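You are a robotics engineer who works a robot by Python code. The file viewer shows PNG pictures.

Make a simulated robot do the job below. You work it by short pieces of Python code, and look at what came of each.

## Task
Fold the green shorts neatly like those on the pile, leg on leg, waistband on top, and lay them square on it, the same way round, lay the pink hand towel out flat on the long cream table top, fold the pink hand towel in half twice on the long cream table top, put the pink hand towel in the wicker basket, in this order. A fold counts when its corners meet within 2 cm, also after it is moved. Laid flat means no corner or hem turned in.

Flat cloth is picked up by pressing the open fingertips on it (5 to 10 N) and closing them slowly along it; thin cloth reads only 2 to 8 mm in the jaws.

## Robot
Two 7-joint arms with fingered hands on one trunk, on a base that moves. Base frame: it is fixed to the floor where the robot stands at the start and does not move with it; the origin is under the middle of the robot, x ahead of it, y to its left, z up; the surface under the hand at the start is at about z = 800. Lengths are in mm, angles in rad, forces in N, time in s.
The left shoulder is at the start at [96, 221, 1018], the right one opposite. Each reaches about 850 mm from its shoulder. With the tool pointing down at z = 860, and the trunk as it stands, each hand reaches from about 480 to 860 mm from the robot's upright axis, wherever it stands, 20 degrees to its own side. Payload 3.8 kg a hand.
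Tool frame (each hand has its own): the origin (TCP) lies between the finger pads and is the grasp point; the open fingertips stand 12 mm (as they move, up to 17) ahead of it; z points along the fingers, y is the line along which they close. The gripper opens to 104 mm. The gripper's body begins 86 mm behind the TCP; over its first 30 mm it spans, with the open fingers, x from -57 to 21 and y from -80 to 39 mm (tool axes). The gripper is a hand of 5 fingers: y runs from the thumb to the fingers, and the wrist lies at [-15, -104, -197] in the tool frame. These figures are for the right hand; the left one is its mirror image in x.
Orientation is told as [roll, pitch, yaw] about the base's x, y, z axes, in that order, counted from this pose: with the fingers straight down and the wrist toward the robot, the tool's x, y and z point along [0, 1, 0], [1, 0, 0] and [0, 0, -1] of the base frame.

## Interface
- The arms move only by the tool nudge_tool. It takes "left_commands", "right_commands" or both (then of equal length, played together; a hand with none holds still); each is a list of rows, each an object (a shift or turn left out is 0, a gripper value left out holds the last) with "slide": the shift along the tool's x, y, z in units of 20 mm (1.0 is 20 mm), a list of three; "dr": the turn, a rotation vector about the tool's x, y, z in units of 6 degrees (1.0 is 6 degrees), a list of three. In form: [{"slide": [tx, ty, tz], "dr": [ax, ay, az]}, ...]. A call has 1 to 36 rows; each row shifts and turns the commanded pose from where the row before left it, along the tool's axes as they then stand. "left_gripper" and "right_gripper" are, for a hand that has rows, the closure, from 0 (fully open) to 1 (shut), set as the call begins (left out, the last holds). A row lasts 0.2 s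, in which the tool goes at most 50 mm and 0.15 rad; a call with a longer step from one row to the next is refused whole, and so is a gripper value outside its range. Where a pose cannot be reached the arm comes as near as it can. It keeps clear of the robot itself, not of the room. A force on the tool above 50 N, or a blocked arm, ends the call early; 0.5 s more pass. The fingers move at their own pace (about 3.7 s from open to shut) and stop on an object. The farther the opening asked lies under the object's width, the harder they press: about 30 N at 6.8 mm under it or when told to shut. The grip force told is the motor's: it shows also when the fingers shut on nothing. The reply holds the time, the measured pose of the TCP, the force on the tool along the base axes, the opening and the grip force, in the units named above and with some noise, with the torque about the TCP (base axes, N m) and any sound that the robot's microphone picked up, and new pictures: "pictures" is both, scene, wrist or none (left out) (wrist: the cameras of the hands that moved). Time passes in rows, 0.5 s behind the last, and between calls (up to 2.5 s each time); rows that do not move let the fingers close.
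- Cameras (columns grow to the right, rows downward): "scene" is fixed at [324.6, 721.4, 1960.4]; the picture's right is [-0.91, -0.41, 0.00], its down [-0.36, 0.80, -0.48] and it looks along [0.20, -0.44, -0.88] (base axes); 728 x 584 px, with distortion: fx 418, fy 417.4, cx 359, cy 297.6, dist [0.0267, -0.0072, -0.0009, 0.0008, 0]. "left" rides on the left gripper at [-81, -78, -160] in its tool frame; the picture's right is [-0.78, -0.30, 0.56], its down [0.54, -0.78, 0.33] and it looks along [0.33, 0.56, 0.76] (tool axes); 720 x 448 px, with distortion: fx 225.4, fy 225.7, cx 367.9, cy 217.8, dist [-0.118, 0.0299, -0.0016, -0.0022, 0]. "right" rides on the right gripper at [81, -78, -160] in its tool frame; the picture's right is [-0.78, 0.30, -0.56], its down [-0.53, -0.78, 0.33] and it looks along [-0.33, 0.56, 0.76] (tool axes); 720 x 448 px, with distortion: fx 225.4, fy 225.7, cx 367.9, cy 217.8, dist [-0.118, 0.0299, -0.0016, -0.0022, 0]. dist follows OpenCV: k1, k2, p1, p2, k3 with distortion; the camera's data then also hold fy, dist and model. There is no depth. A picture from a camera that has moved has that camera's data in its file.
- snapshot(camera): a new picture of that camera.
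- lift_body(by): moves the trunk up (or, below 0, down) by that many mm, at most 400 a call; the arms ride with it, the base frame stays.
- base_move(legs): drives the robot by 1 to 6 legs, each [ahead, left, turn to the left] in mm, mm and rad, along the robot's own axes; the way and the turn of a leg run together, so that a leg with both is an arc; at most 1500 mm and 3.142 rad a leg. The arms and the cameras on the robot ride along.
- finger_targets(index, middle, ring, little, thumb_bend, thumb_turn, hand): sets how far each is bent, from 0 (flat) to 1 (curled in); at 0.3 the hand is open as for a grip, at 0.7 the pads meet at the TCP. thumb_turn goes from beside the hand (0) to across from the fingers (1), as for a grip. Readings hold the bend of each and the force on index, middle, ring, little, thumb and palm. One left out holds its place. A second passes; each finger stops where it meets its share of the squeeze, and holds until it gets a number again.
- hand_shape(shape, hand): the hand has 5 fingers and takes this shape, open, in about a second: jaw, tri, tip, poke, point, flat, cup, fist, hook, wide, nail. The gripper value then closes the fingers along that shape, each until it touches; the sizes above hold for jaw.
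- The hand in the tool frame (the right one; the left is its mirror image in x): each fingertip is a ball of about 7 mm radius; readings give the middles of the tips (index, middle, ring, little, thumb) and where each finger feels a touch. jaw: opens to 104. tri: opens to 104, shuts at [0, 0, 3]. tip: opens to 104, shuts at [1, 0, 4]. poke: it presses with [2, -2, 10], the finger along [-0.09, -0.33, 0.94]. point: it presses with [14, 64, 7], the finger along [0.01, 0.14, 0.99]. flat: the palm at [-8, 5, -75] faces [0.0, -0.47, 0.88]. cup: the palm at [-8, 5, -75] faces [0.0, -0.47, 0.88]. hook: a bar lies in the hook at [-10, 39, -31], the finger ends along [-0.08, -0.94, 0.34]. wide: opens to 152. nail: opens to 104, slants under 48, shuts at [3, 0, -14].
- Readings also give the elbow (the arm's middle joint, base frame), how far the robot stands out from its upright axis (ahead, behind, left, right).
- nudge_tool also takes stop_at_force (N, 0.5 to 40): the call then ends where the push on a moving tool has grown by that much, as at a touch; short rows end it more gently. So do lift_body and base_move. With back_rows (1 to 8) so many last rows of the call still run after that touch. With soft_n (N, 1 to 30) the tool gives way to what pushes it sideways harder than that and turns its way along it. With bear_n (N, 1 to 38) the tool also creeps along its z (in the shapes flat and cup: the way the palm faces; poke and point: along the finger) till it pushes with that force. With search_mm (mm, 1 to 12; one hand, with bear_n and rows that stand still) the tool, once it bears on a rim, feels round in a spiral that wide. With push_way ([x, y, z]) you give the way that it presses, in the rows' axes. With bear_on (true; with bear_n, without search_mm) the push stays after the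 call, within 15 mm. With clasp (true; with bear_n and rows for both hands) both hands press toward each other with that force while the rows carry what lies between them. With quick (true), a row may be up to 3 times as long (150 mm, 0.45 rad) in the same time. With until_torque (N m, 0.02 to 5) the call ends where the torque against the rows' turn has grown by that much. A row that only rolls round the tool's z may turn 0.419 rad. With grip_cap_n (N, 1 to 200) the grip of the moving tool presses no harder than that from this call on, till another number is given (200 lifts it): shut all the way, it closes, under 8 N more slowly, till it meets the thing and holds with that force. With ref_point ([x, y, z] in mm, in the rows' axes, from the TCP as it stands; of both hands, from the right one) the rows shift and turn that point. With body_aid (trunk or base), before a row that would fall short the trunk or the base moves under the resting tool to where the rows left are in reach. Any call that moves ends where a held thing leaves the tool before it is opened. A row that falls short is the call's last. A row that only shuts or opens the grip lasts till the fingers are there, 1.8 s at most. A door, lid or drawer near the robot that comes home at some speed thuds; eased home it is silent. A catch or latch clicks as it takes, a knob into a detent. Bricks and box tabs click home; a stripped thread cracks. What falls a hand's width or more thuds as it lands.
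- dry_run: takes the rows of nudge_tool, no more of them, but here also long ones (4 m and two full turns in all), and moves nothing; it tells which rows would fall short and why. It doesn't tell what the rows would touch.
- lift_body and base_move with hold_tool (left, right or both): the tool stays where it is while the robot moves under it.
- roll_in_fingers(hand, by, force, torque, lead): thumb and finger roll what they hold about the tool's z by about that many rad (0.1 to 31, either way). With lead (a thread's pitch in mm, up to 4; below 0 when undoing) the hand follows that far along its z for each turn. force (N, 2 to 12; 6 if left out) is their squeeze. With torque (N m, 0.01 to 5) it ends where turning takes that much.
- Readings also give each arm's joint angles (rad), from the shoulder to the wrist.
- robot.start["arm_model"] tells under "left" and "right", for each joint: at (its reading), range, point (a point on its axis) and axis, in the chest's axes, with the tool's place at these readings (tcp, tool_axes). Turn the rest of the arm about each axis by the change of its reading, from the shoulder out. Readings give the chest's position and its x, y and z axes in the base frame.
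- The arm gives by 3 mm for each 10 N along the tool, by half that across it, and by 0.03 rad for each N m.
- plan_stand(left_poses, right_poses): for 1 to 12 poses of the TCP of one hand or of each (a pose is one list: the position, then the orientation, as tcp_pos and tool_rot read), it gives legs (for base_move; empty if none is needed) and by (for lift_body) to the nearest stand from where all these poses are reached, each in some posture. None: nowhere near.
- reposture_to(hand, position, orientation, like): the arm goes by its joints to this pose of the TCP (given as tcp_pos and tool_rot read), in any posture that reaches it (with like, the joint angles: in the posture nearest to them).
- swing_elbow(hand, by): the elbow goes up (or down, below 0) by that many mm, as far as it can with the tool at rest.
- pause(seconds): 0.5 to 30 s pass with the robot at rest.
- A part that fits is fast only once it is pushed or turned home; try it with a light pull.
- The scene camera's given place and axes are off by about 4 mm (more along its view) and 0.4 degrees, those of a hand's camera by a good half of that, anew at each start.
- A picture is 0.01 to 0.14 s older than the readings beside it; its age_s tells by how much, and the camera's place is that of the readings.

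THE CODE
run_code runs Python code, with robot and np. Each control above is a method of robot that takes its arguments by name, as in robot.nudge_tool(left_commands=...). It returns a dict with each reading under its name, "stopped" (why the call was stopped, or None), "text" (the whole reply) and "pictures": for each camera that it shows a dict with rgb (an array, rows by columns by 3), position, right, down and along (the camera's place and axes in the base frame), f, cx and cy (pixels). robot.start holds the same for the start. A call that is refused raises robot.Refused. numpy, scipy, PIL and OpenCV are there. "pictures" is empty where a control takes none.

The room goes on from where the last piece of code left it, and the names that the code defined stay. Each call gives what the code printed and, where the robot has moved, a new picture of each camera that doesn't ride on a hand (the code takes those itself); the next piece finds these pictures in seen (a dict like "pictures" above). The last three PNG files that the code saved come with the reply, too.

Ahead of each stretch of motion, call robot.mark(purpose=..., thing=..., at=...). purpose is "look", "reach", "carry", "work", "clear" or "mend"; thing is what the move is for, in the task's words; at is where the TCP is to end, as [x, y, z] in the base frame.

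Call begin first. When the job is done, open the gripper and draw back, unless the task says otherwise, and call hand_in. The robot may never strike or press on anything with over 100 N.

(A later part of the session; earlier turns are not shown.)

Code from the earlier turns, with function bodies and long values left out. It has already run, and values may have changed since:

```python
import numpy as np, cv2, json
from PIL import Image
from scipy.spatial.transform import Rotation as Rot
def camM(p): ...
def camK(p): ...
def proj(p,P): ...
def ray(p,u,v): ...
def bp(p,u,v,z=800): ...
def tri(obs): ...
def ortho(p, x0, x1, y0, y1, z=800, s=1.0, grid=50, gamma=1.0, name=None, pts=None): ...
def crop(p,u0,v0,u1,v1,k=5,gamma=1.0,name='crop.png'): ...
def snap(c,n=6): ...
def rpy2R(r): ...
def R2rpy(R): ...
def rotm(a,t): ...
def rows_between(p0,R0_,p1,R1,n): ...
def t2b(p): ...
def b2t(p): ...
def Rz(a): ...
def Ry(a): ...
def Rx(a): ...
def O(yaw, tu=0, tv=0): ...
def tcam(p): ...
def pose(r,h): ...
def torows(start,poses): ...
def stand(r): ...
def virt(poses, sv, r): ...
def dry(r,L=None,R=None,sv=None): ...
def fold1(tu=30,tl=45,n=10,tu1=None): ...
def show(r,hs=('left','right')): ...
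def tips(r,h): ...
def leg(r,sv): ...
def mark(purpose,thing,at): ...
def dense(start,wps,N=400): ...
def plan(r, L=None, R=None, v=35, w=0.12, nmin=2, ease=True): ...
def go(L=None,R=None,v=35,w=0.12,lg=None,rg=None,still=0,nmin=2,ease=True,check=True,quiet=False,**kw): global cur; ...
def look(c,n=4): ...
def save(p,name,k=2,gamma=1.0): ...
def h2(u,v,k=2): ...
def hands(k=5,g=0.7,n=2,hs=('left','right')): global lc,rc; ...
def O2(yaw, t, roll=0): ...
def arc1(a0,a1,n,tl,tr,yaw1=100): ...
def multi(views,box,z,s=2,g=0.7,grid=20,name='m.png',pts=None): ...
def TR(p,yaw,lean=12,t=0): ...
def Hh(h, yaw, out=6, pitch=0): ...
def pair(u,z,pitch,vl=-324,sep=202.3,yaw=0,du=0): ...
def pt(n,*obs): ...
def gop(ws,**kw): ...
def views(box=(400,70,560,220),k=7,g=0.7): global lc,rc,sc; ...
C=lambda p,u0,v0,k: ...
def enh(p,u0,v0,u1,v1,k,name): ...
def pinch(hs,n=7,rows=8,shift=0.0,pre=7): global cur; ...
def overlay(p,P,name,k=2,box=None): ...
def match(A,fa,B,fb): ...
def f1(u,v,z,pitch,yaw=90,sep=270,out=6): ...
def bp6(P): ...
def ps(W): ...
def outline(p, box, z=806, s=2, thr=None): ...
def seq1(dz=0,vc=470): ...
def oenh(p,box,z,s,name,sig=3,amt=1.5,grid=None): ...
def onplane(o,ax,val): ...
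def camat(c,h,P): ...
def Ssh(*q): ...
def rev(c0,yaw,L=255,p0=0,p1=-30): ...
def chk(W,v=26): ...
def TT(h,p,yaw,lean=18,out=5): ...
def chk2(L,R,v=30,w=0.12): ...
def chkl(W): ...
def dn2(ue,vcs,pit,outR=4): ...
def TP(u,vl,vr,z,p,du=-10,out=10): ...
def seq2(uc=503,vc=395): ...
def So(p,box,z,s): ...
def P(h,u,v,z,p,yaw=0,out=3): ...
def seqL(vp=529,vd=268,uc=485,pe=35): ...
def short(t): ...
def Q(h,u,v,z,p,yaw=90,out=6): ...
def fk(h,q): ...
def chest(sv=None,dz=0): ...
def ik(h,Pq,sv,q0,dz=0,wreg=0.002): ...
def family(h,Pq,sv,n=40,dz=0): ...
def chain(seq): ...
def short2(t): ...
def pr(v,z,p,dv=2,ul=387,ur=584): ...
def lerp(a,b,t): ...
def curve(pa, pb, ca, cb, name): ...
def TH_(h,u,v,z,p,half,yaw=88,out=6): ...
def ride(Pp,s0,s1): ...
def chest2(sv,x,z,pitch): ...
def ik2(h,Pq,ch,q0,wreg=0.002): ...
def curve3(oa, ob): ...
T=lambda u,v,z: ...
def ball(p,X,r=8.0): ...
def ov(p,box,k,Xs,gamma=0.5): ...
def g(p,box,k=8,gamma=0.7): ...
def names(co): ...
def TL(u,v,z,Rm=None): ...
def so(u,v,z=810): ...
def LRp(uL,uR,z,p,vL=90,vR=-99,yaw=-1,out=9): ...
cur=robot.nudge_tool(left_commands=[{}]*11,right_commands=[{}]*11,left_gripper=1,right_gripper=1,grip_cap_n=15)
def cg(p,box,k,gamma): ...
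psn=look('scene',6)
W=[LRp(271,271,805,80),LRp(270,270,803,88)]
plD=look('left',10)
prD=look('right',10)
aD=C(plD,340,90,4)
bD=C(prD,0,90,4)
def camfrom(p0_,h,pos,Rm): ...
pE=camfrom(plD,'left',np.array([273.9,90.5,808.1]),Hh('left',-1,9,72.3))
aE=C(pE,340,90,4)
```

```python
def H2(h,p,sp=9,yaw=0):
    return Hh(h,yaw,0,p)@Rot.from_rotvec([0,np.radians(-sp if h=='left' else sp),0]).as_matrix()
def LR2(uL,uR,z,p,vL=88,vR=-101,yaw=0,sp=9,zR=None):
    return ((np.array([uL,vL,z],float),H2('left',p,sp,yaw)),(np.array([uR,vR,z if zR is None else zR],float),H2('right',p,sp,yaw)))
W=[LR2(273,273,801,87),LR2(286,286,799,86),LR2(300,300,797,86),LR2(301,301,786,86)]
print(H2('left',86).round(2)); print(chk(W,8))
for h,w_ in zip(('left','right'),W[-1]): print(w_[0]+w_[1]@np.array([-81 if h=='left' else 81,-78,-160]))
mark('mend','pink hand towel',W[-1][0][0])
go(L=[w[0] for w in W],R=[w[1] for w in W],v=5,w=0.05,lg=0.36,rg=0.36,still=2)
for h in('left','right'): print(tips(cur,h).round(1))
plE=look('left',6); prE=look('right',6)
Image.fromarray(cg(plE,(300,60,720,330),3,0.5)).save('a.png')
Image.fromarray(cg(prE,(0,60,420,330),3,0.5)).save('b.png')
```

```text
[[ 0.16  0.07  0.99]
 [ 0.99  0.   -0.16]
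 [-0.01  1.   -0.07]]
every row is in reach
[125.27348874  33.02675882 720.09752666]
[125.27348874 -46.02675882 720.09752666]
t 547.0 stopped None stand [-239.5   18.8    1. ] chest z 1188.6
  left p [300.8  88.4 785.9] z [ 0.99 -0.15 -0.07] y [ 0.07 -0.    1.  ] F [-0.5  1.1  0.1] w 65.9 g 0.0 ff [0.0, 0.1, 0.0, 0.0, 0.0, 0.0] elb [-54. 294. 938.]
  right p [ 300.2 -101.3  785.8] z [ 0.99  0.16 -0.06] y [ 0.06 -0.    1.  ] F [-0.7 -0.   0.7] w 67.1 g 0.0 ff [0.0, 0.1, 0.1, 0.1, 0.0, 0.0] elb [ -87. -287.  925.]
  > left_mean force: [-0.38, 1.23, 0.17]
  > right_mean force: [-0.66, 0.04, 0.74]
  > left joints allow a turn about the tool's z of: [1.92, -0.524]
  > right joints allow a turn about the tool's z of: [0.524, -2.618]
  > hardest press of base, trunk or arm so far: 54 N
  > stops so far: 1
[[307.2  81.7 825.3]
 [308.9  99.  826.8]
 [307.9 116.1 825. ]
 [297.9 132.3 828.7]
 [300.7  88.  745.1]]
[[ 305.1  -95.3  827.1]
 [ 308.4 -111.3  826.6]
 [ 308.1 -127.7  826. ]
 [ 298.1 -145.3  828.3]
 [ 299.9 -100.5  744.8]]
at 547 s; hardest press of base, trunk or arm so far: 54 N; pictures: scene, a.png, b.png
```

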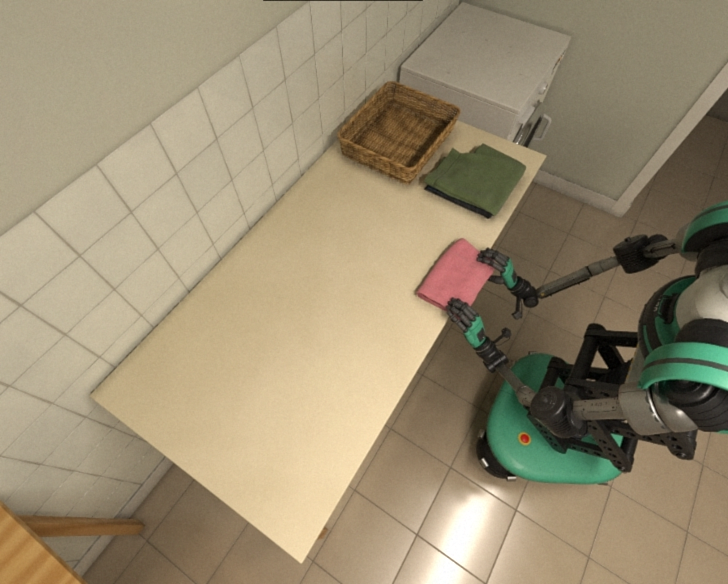

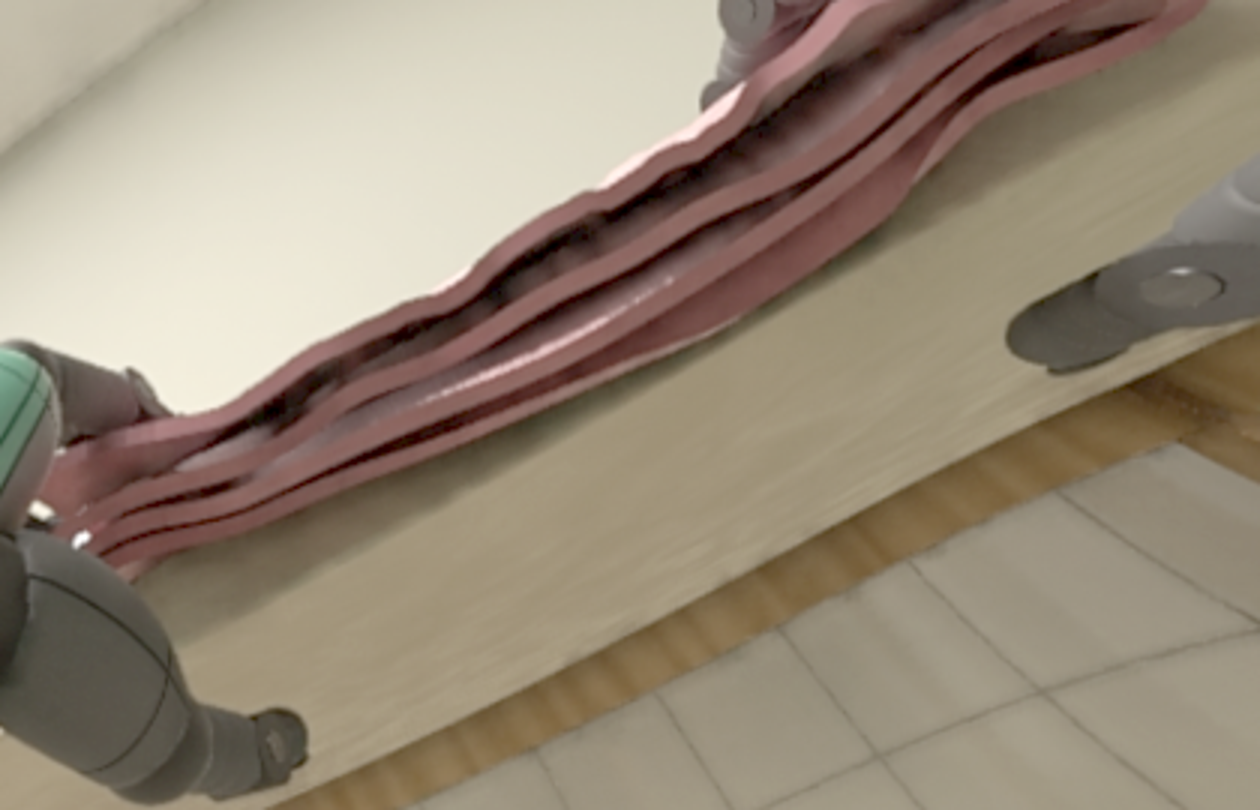

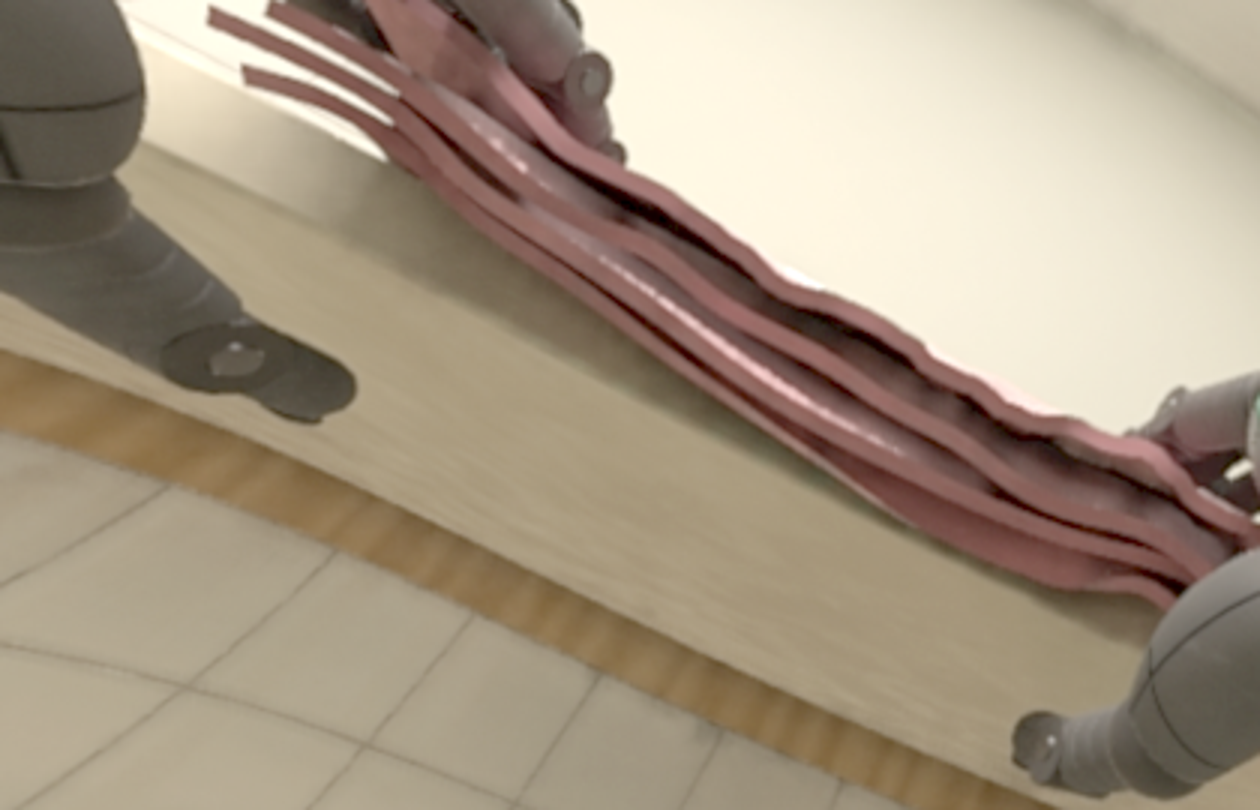

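```python
mark('mend','pink hand towel',[319,88,780])
W=[LR2(301,301,779,86)]
go(L=[w[0] for w in W],R=[w[1] for w in W],v=3,w=0.05,still=2)
for h in('left','right'): print(tips(cur,h).round(1))
FL=b2t(cur['left_ft_force'])[2]; FR=b2t(cur['right_ft_force'])[2]
zL=779-(1.5 if FL<2 else 0); zR=779-(1.5 if FR<2.5 else 0)
W=[LR2(319,319,zL,86,zR=zR)]
go(L=[w[0] for w in W],R=[w[1] for w in W],v=3.5,w=0.05,still=2)
for h in('left','right'): print(tips(cur,h).round(1))
plE=look('left',6); prE=look('right',6); psn=look('scene',6)
Image.fromarray(cg(plE,(300,20,720,330),3,0.5)).save('a.png')
Image.fromarray(cg(prE,(0,20,420,330),3,0.5)).save('b.png')
oenh(psn,(200,460,-200,160),810,3.5,'s.png',grid=20);
```

```text
t 548.8 stopped None stand [-239.5   18.8    1. ] chest z 1188.7
  left p [300.8  88.  779.7] z [ 0.98 -0.16 -0.07] y [0.07 0.   1.  ] F [-0.5  1.8  3.9] w 67.9 g 0.2 ff [0.1, 0.0, 0.0, 0.0, 0.1, 0.0] elb [-53. 286. 936.]
  right p [ 300.5 -100.9  780.9] z [ 0.98  0.16 -0.07] y [0.07 0.   1.  ] F [-0.4  0.   4.2] w 66.7 g 0.1 ff [0.0, 0.0, 0.0, 0.0, 0.0, 0.0] elb [ -86. -282.  924.]
  > left_mean force: [-0.81, 2.07, 3.57]
  > right_mean force: [-0.11, 0.12, 3.92]
  > left joints allow a turn about the tool's z of: [1.92, -0.524]
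  > right joints allow a turn about the tool's z of: [0.524, -2.618]
  > hardest press of base, trunk or arm so far: 54 N
  > stops so far: 1
[[306.7  82.1 820.3]
 [308.7  98.5 820.7]
 [308.1 115.7 820.6]
 [298.  132.  822.4]
 [300.8  87.6 738.9]]
[[ 305.6  -94.7  822.1]
 [ 309.  -110.8  821.7]
 [ 307.3 -126.9  821.2]
 [ 298.7 -144.7  823.6]
 [ 300.1 -100.3  739.9]]
t 551.3 stopped None stand [-239.5   18.8    1. ] chest z 1188.6
  left p [318.1  87.3 780.6] z [ 0.99 -0.15 -0.07] y [0.07 0.   1.  ] F [-2.1  0.8  5.6] w 66.7 g 0.0 ff [0.0, 0.0, 0.0, 0.0, 0.0, 0.0] elb [-46. 270. 938.]
  right p [ 317.3 -100.1  780. ] z [ 0.99  0.15 -0.07] y [ 0.07 -0.    1.  ] F [-2.5  0.3  6.9] w 66.7 g 0.0 ff [0.0, 0.0, 0.0, 0.0, 0.0, 0.0] elb [ -74. -268.  925.]
  > left_mean force: [-2.33, 1.16, 5.18]
  > right_mean force: [-2.42, 0.7, 6.84]
  > left joints allow a turn about the tool's z of: [1.92, -0.349]
  > right joints allow a turn about the tool's z of: [0.349, -2.618]
  > hardest press of base, trunk or arm so far: 54 N
  > stops so far: 1
[[324.4  80.8 820.6]
 [327.4  97.  820. ]
 [325.3 115.1 821.5]
 [315.1 131.3 823.3]
 [318.1  86.9 739.8]]
[[ 322.5  -94.1  821.2]
 [ 325.7 -110.2  820.7]
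 [ 323.5 -128.9  820.4]
 [ 315.1 -144.1  822.5]
 [ 316.8  -99.3  739. ]]
at 551 s; hardest press of base, trunk or arm so far: 54 N; pictures: scene, a.png, b.png, s.png
```

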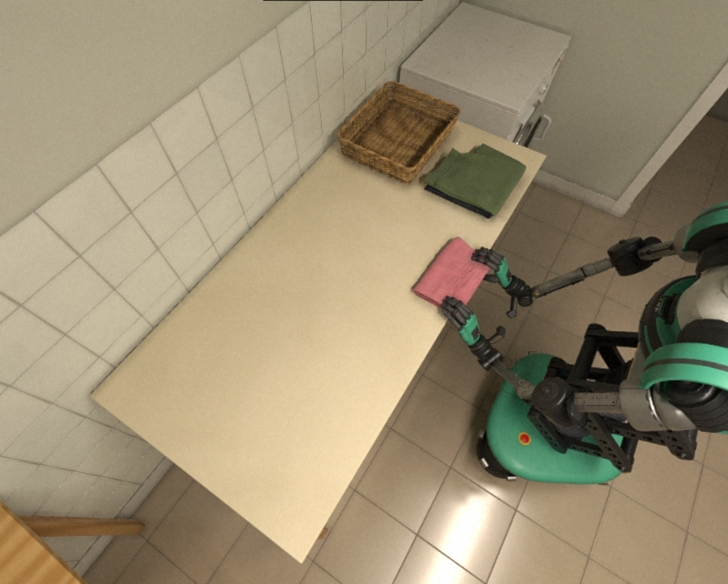

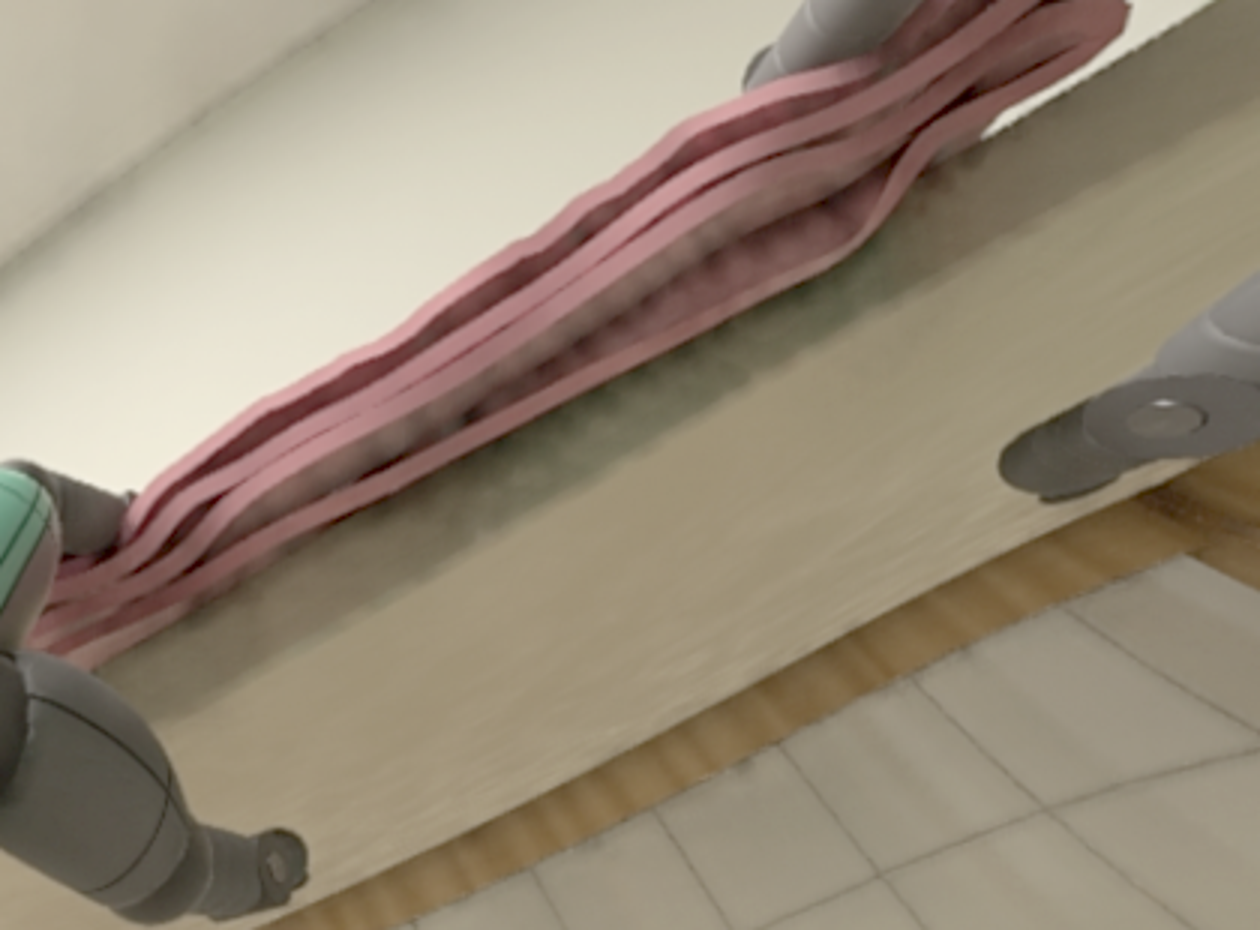

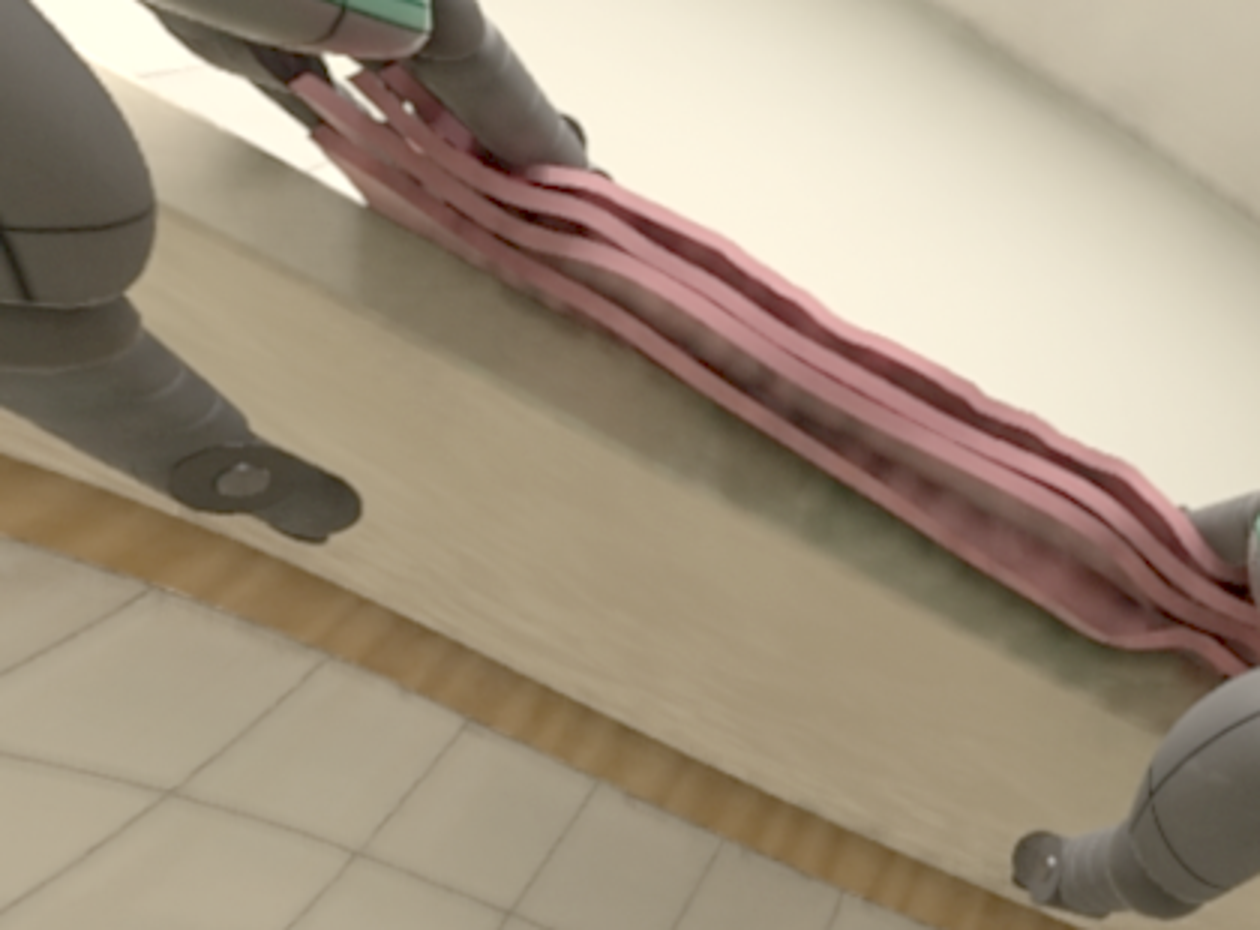

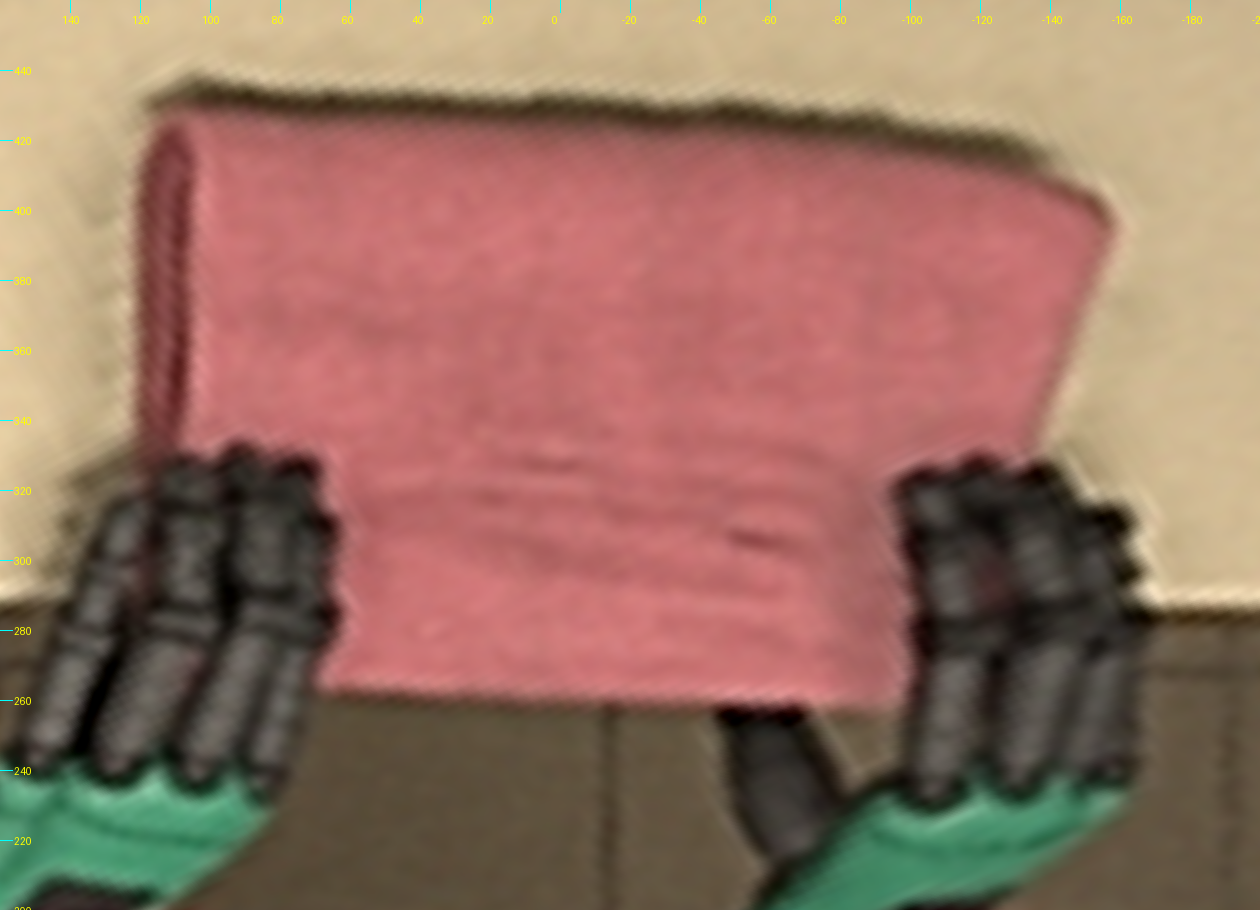

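```python
aE=C(plE,300,20,3); bE=C(prE,0,20,3); print(plE['position'],prE['position'])
print('top edge',[onplane(o,0,290) for o in (bE(200,125),bE(300,172),aE(1100,65),aE(1200,8))])
print('A hem at edge',onplane(bE(367,205),0,290))
for n,o in (('A',bE(312,135)),('B',bE(293,86)),('C',bE(350,80)),('D',bE(382,72))):
    print(n,[onplane(o,1,v_) for v_ in (108,114,120)])
print('A right at edge',onplane(aE(985,130),0,290),[onplane(aE(1125,35),1,v_) for v_ in (-125,-132,-140)])
crop(prE,80,25,200,115,k=10,gamma=0.5,name='a.png'); crop(plE,560,5,700,125,k=8,gamma=0.5,name='b.png'); crop(plE,295,170,415,260,k=10,gamma=0.5,name='c.png')
```

```text
[141.98534451  33.87819278 712.7       ] [141.12834372 -44.98222537 713.        ]
top edge [array([290. , 132.3, 793.9]), array([290. , 118.2, 795.5]), array([ 290. , -155.3,  805.9]), array([ 290. , -167.3,  805.7])]
A hem at edge [290.  106.4 796.4]
A [array([275.8, 108. , 796.4]), array([281.1, 114. , 799.7]), array([286.3, 120. , 802.9])]
B [array([267.9, 108. , 799. ]), array([272.9, 114. , 802.4]), array([277.9, 120. , 805.7])]
C [array([269.7, 108. , 808.5]), array([274.7, 114. , 812.2]), array([279.8, 120. , 816. ])]
D [array([270.2, 108. , 814.9]), array([275.3, 114. , 818.9]), array([280.3, 120. , 822.9])]
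A right at edge [ 290.  -137.4  806.3] [array([ 262.5, -125. ,  791.3]), array([ 267.8, -132. ,  794.7]), array([ 273.8, -140. ,  798.7])]
at 551 s; hardest press of base, trunk or arm so far: 54 N; pictures: a.png, b.png, c.png
```

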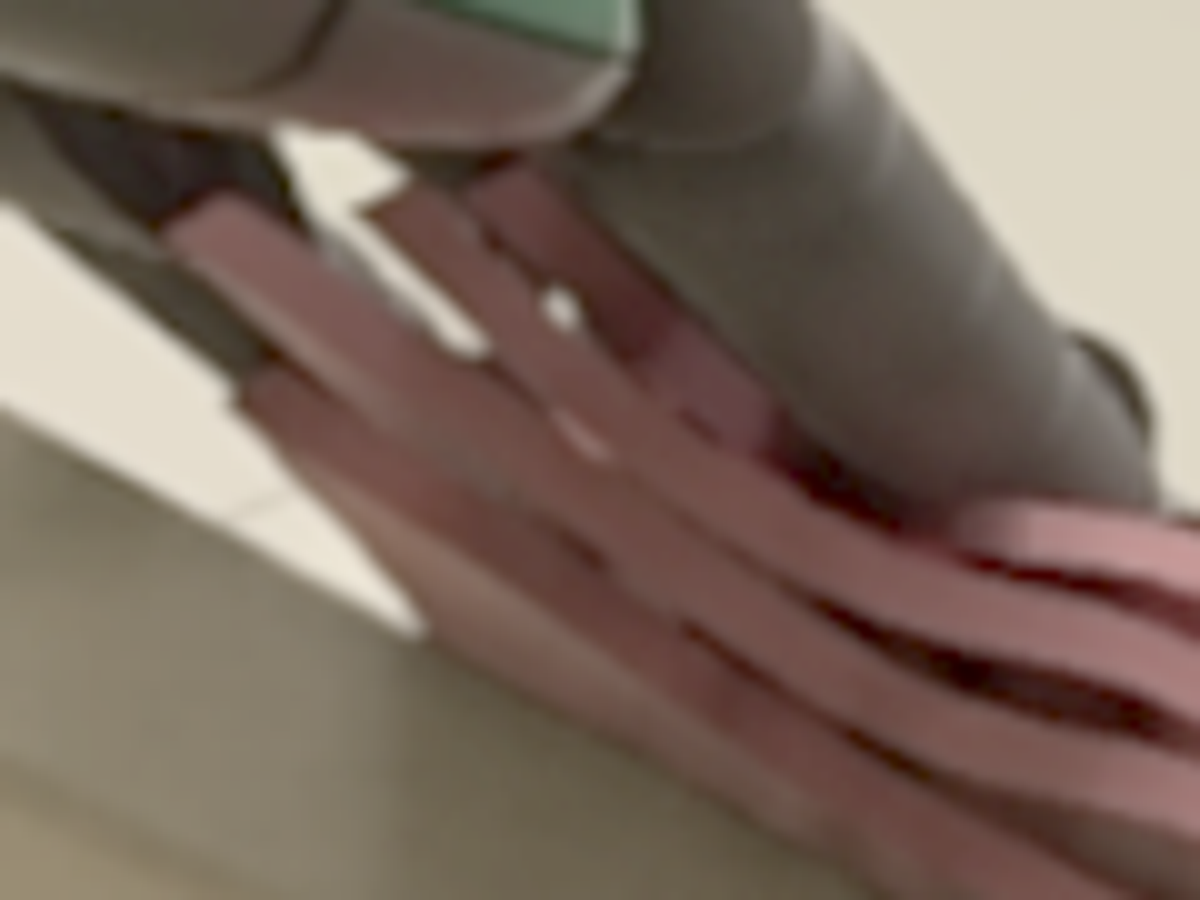

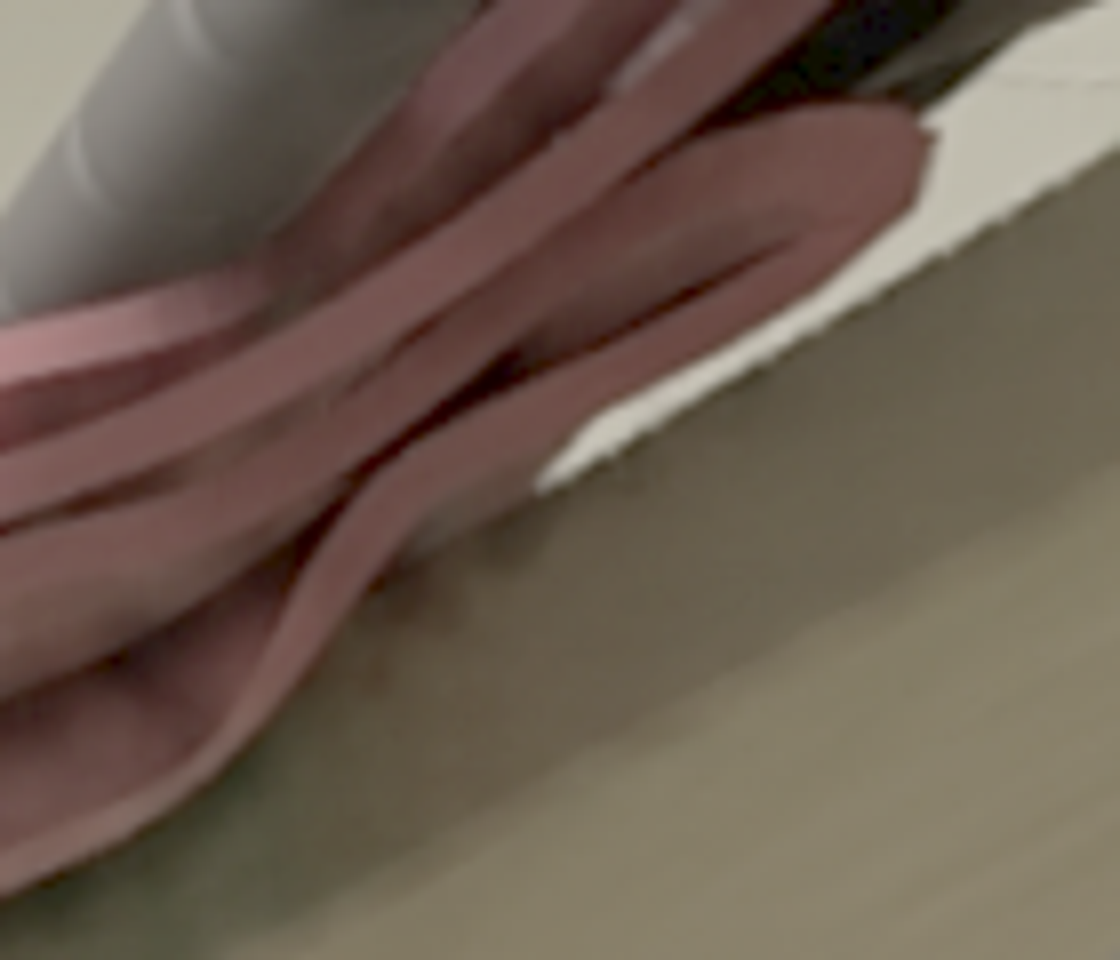

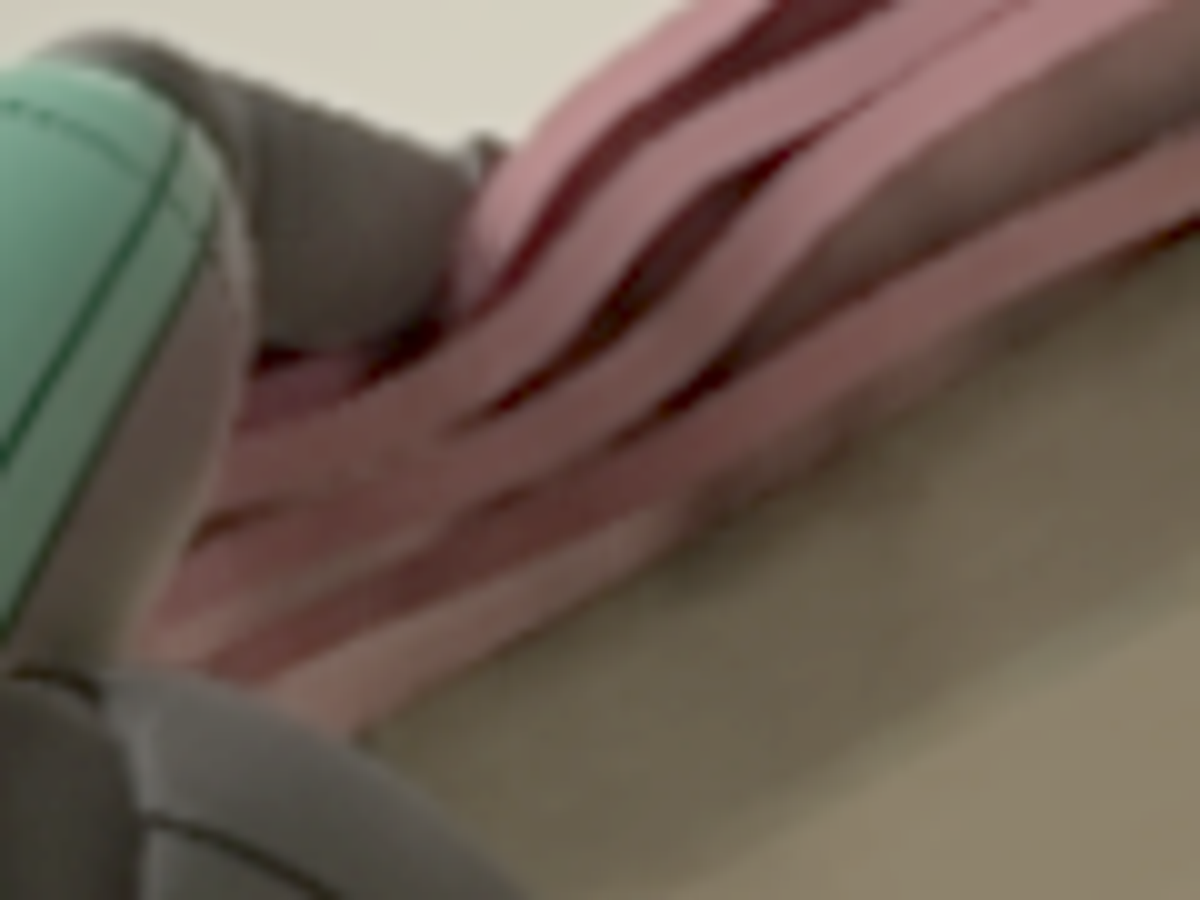

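```python
mark('mend','pink hand towel',[277,88,806])
W=[LR2(308.5,308.5,779.5,86)]
go(L=[w[0] for w in W],R=[w[1] for w in W],v=3,w=0.05,quiet=True)
W=[LR2(308.5,308.5,792,86),LR2(302,302,799,86),LR2(284,286,800,86,88,-95),LR2(277,280,803,86,88,-92),LR2(276.5,280,812,86,88,-92)]
print(chk(W,7))
go(L=[w[0] for w in W],R=[w[1] for w in W],v=6,w=0.05,still=2)
for h in('left','right'): print(tips(cur,h).round(1))
plF=look('left',6); prF=look('right',6); psn=look('scene',6)
Image.fromarray(cg(plF,(320,60,720,330),3,0.5)).save('a.png')
Image.fromarray(cg(prF,(0,60,400,330),3,0.5)).save('b.png')
oenh(psn,(200,460,-200,160),810,3.5,'s.png',grid=20);
```

```text
every row is in reach
t 556.1 stopped None stand [-239.5   18.8    1. ] chest z 1188.7
  left p [276.6  88.3 809.6] z [ 0.98 -0.16 -0.07] y [ 0.07 -0.    1.  ] F [-0.4  1.1 -0.5] w 65.9 g 0.1 ff [0.0, 0.0, 0.0, 0.0, 0.0, 0.1] elb [-59. 333. 946.]
  right p [279.7 -92.3 809.7] z [ 0.98  0.16 -0.07] y [ 0.07 -0.    1.  ] F [-0.4 -0.3 -0.3] w 66.3 g 0.0 ff [0.0, 0.1, 0.0, 0.0, 0.0, 0.0] elb [-105. -313.  929.]
  > left_mean force: [-0.4, 1.17, -0.47]
  > right_mean force: [-0.42, -0.09, -0.12]
  > left joints allow a turn about the tool's z of: [1.745, -0.698]
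  > right joints allow a turn about the tool's z of: [0.698, -2.618]
  > hardest press of base, trunk or arm so far: 54 N
  > stops so far: 1
[[282.4  80.7 849.7]
 [285.   98.9 848.6]
 [284.3 116.  850.5]
 [274.2 132.3 852.3]
 [276.4  87.9 768.8]]
[[ 285.4  -86.6  849.3]
 [ 287.9 -102.7  849.5]
 [ 287.2 -119.9  851. ]
 [ 278.  -136.3  852.2]
 [ 279.   -91.5  768.7]]
at 556 s; hardest press of base, trunk or arm so far: 54 N; pictures: scene, a.png, b.png, s.png
```

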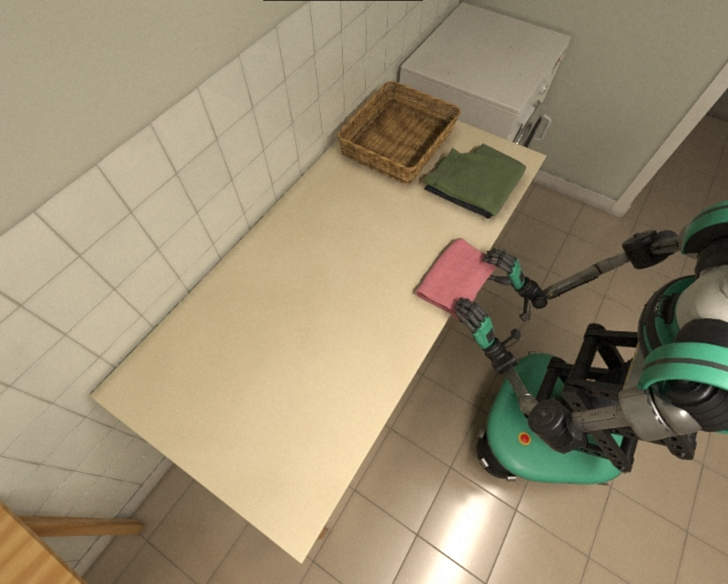

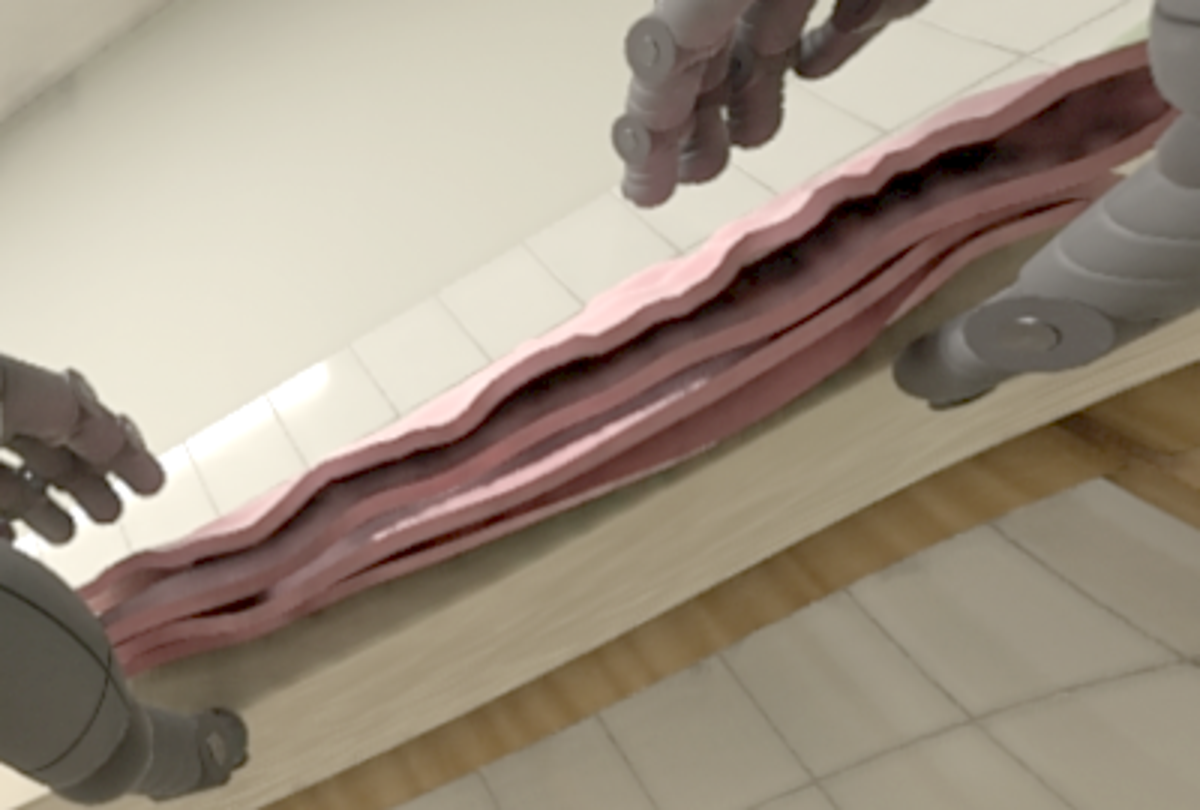

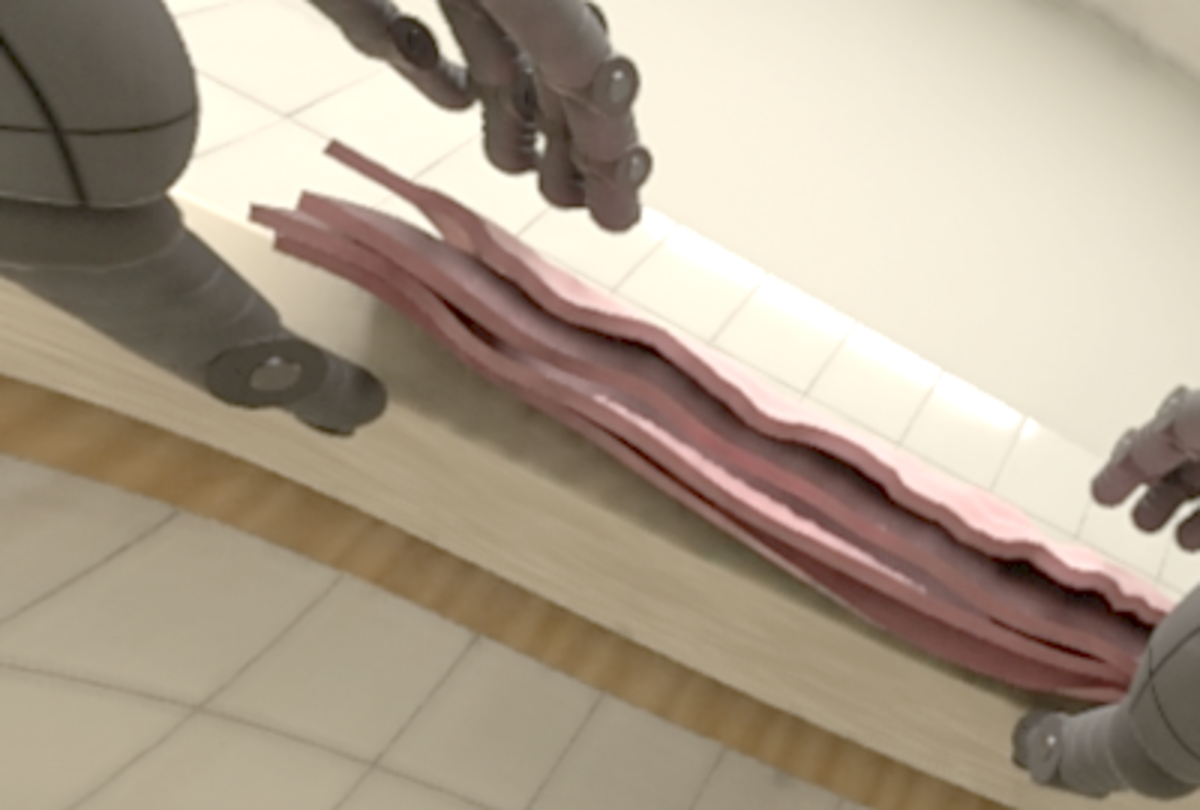

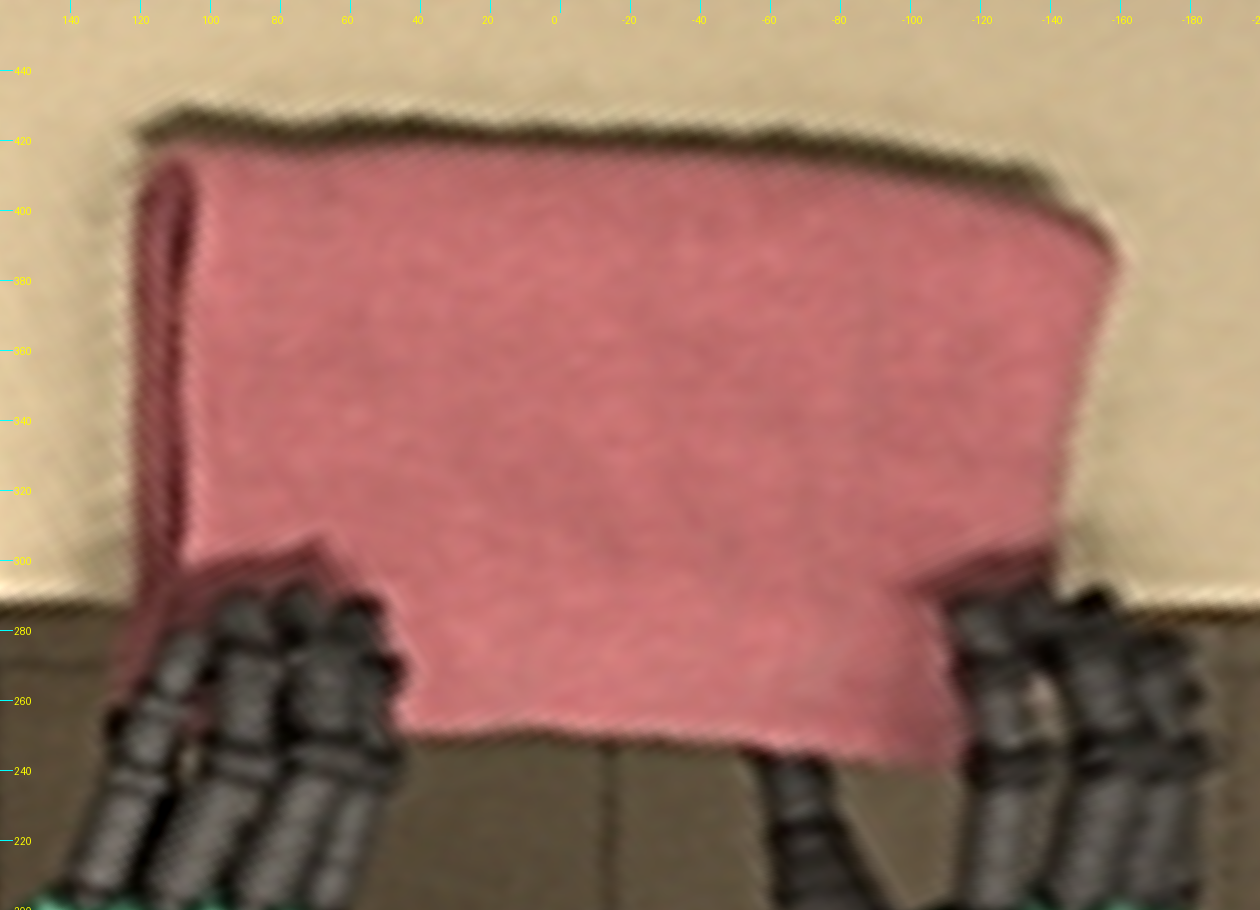

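```python
mark('reach','pink hand towel',[276,88,819])
W=[LR2(277.5,280.5,809,86,88,-101),LR2(278,280.5,811,86,88,-106)]
go(L=[w[0] for w in W],R=[w[1] for w in W],v=5,w=0.05,quiet=True)
W=[LR2(278,280,815,86,88,-106),LR2(275.5,277.5,820,86,88,-106)]
go(L=[w[0] for w in W],R=[w[1] for w in W],v=2,w=0.05,lg=0.70,rg=0.70,still=3)
for h in('left','right'): print(tips(cur,h).round(1))
plF=look('left',6); prF=look('right',6)
Image.fromarray(cg(plF,(320,60,720,330),3,0.5)).save('a.png')
Image.fromarray(cg(prF,(0,60,400,330),3,0.5)).save('b.png')
Image.fromarray(np.vstack([cg(plF,(560,90,720,200),6,0.5),cg(prF,(40,90,200,200),6,0.5)])).save('c.png')
```

```text
t 560.7 stopped None stand [-239.5   18.8    1. ] chest z 1188.6
  left p [275.8  88.1 819.7] z [ 0.99 -0.16 -0.07] y [ 0.07 -0.    1.  ] F [-0.7  1.1 -0.7] w 33.1 g 0.0 ff [0.0, 0.0, 0.0, 0.0, 0.1, 0.0] elb [-59. 339. 948.]
  right p [ 278.  -106.7  820.2] z [ 0.99  0.15 -0.07] y [ 0.07 -0.    1.  ] F [-0.7 -0.  -0.2] w 32.8 g 0.1 ff [0.0, 0.1, 0.0, 0.0, 0.0, 0.0] elb [-109. -329.  934.]
  > left_mean force: [-0.39, 1.22, -0.78]
  > right_mean force: [-0.67, 0.03, -0.12]
  > left joints allow a turn about the tool's z of: [1.745, -0.873]
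  > right joints allow a turn about the tool's z of: [0.698, -2.618]
  > hardest press of base, trunk or arm so far: 54 N
  > stops so far: 1
[[279.9  81.6 841.1]
 [283.   98.4 841.3]
 [282.  115.8 842.4]
 [272.5 132.1 845.4]
 [276.7  87.7 795.6]]
[[ 282.9 -100.6  843.2]
 [ 285.3 -116.8  842.5]
 [ 283.4 -133.7  843.3]
 [ 274.4 -150.4  845.1]
 [ 279.2 -106.   796.3]]
at 561 s; hardest press of base, trunk or arm so far: 54 N; pictures: scene, a.png, b.png, c.png
```

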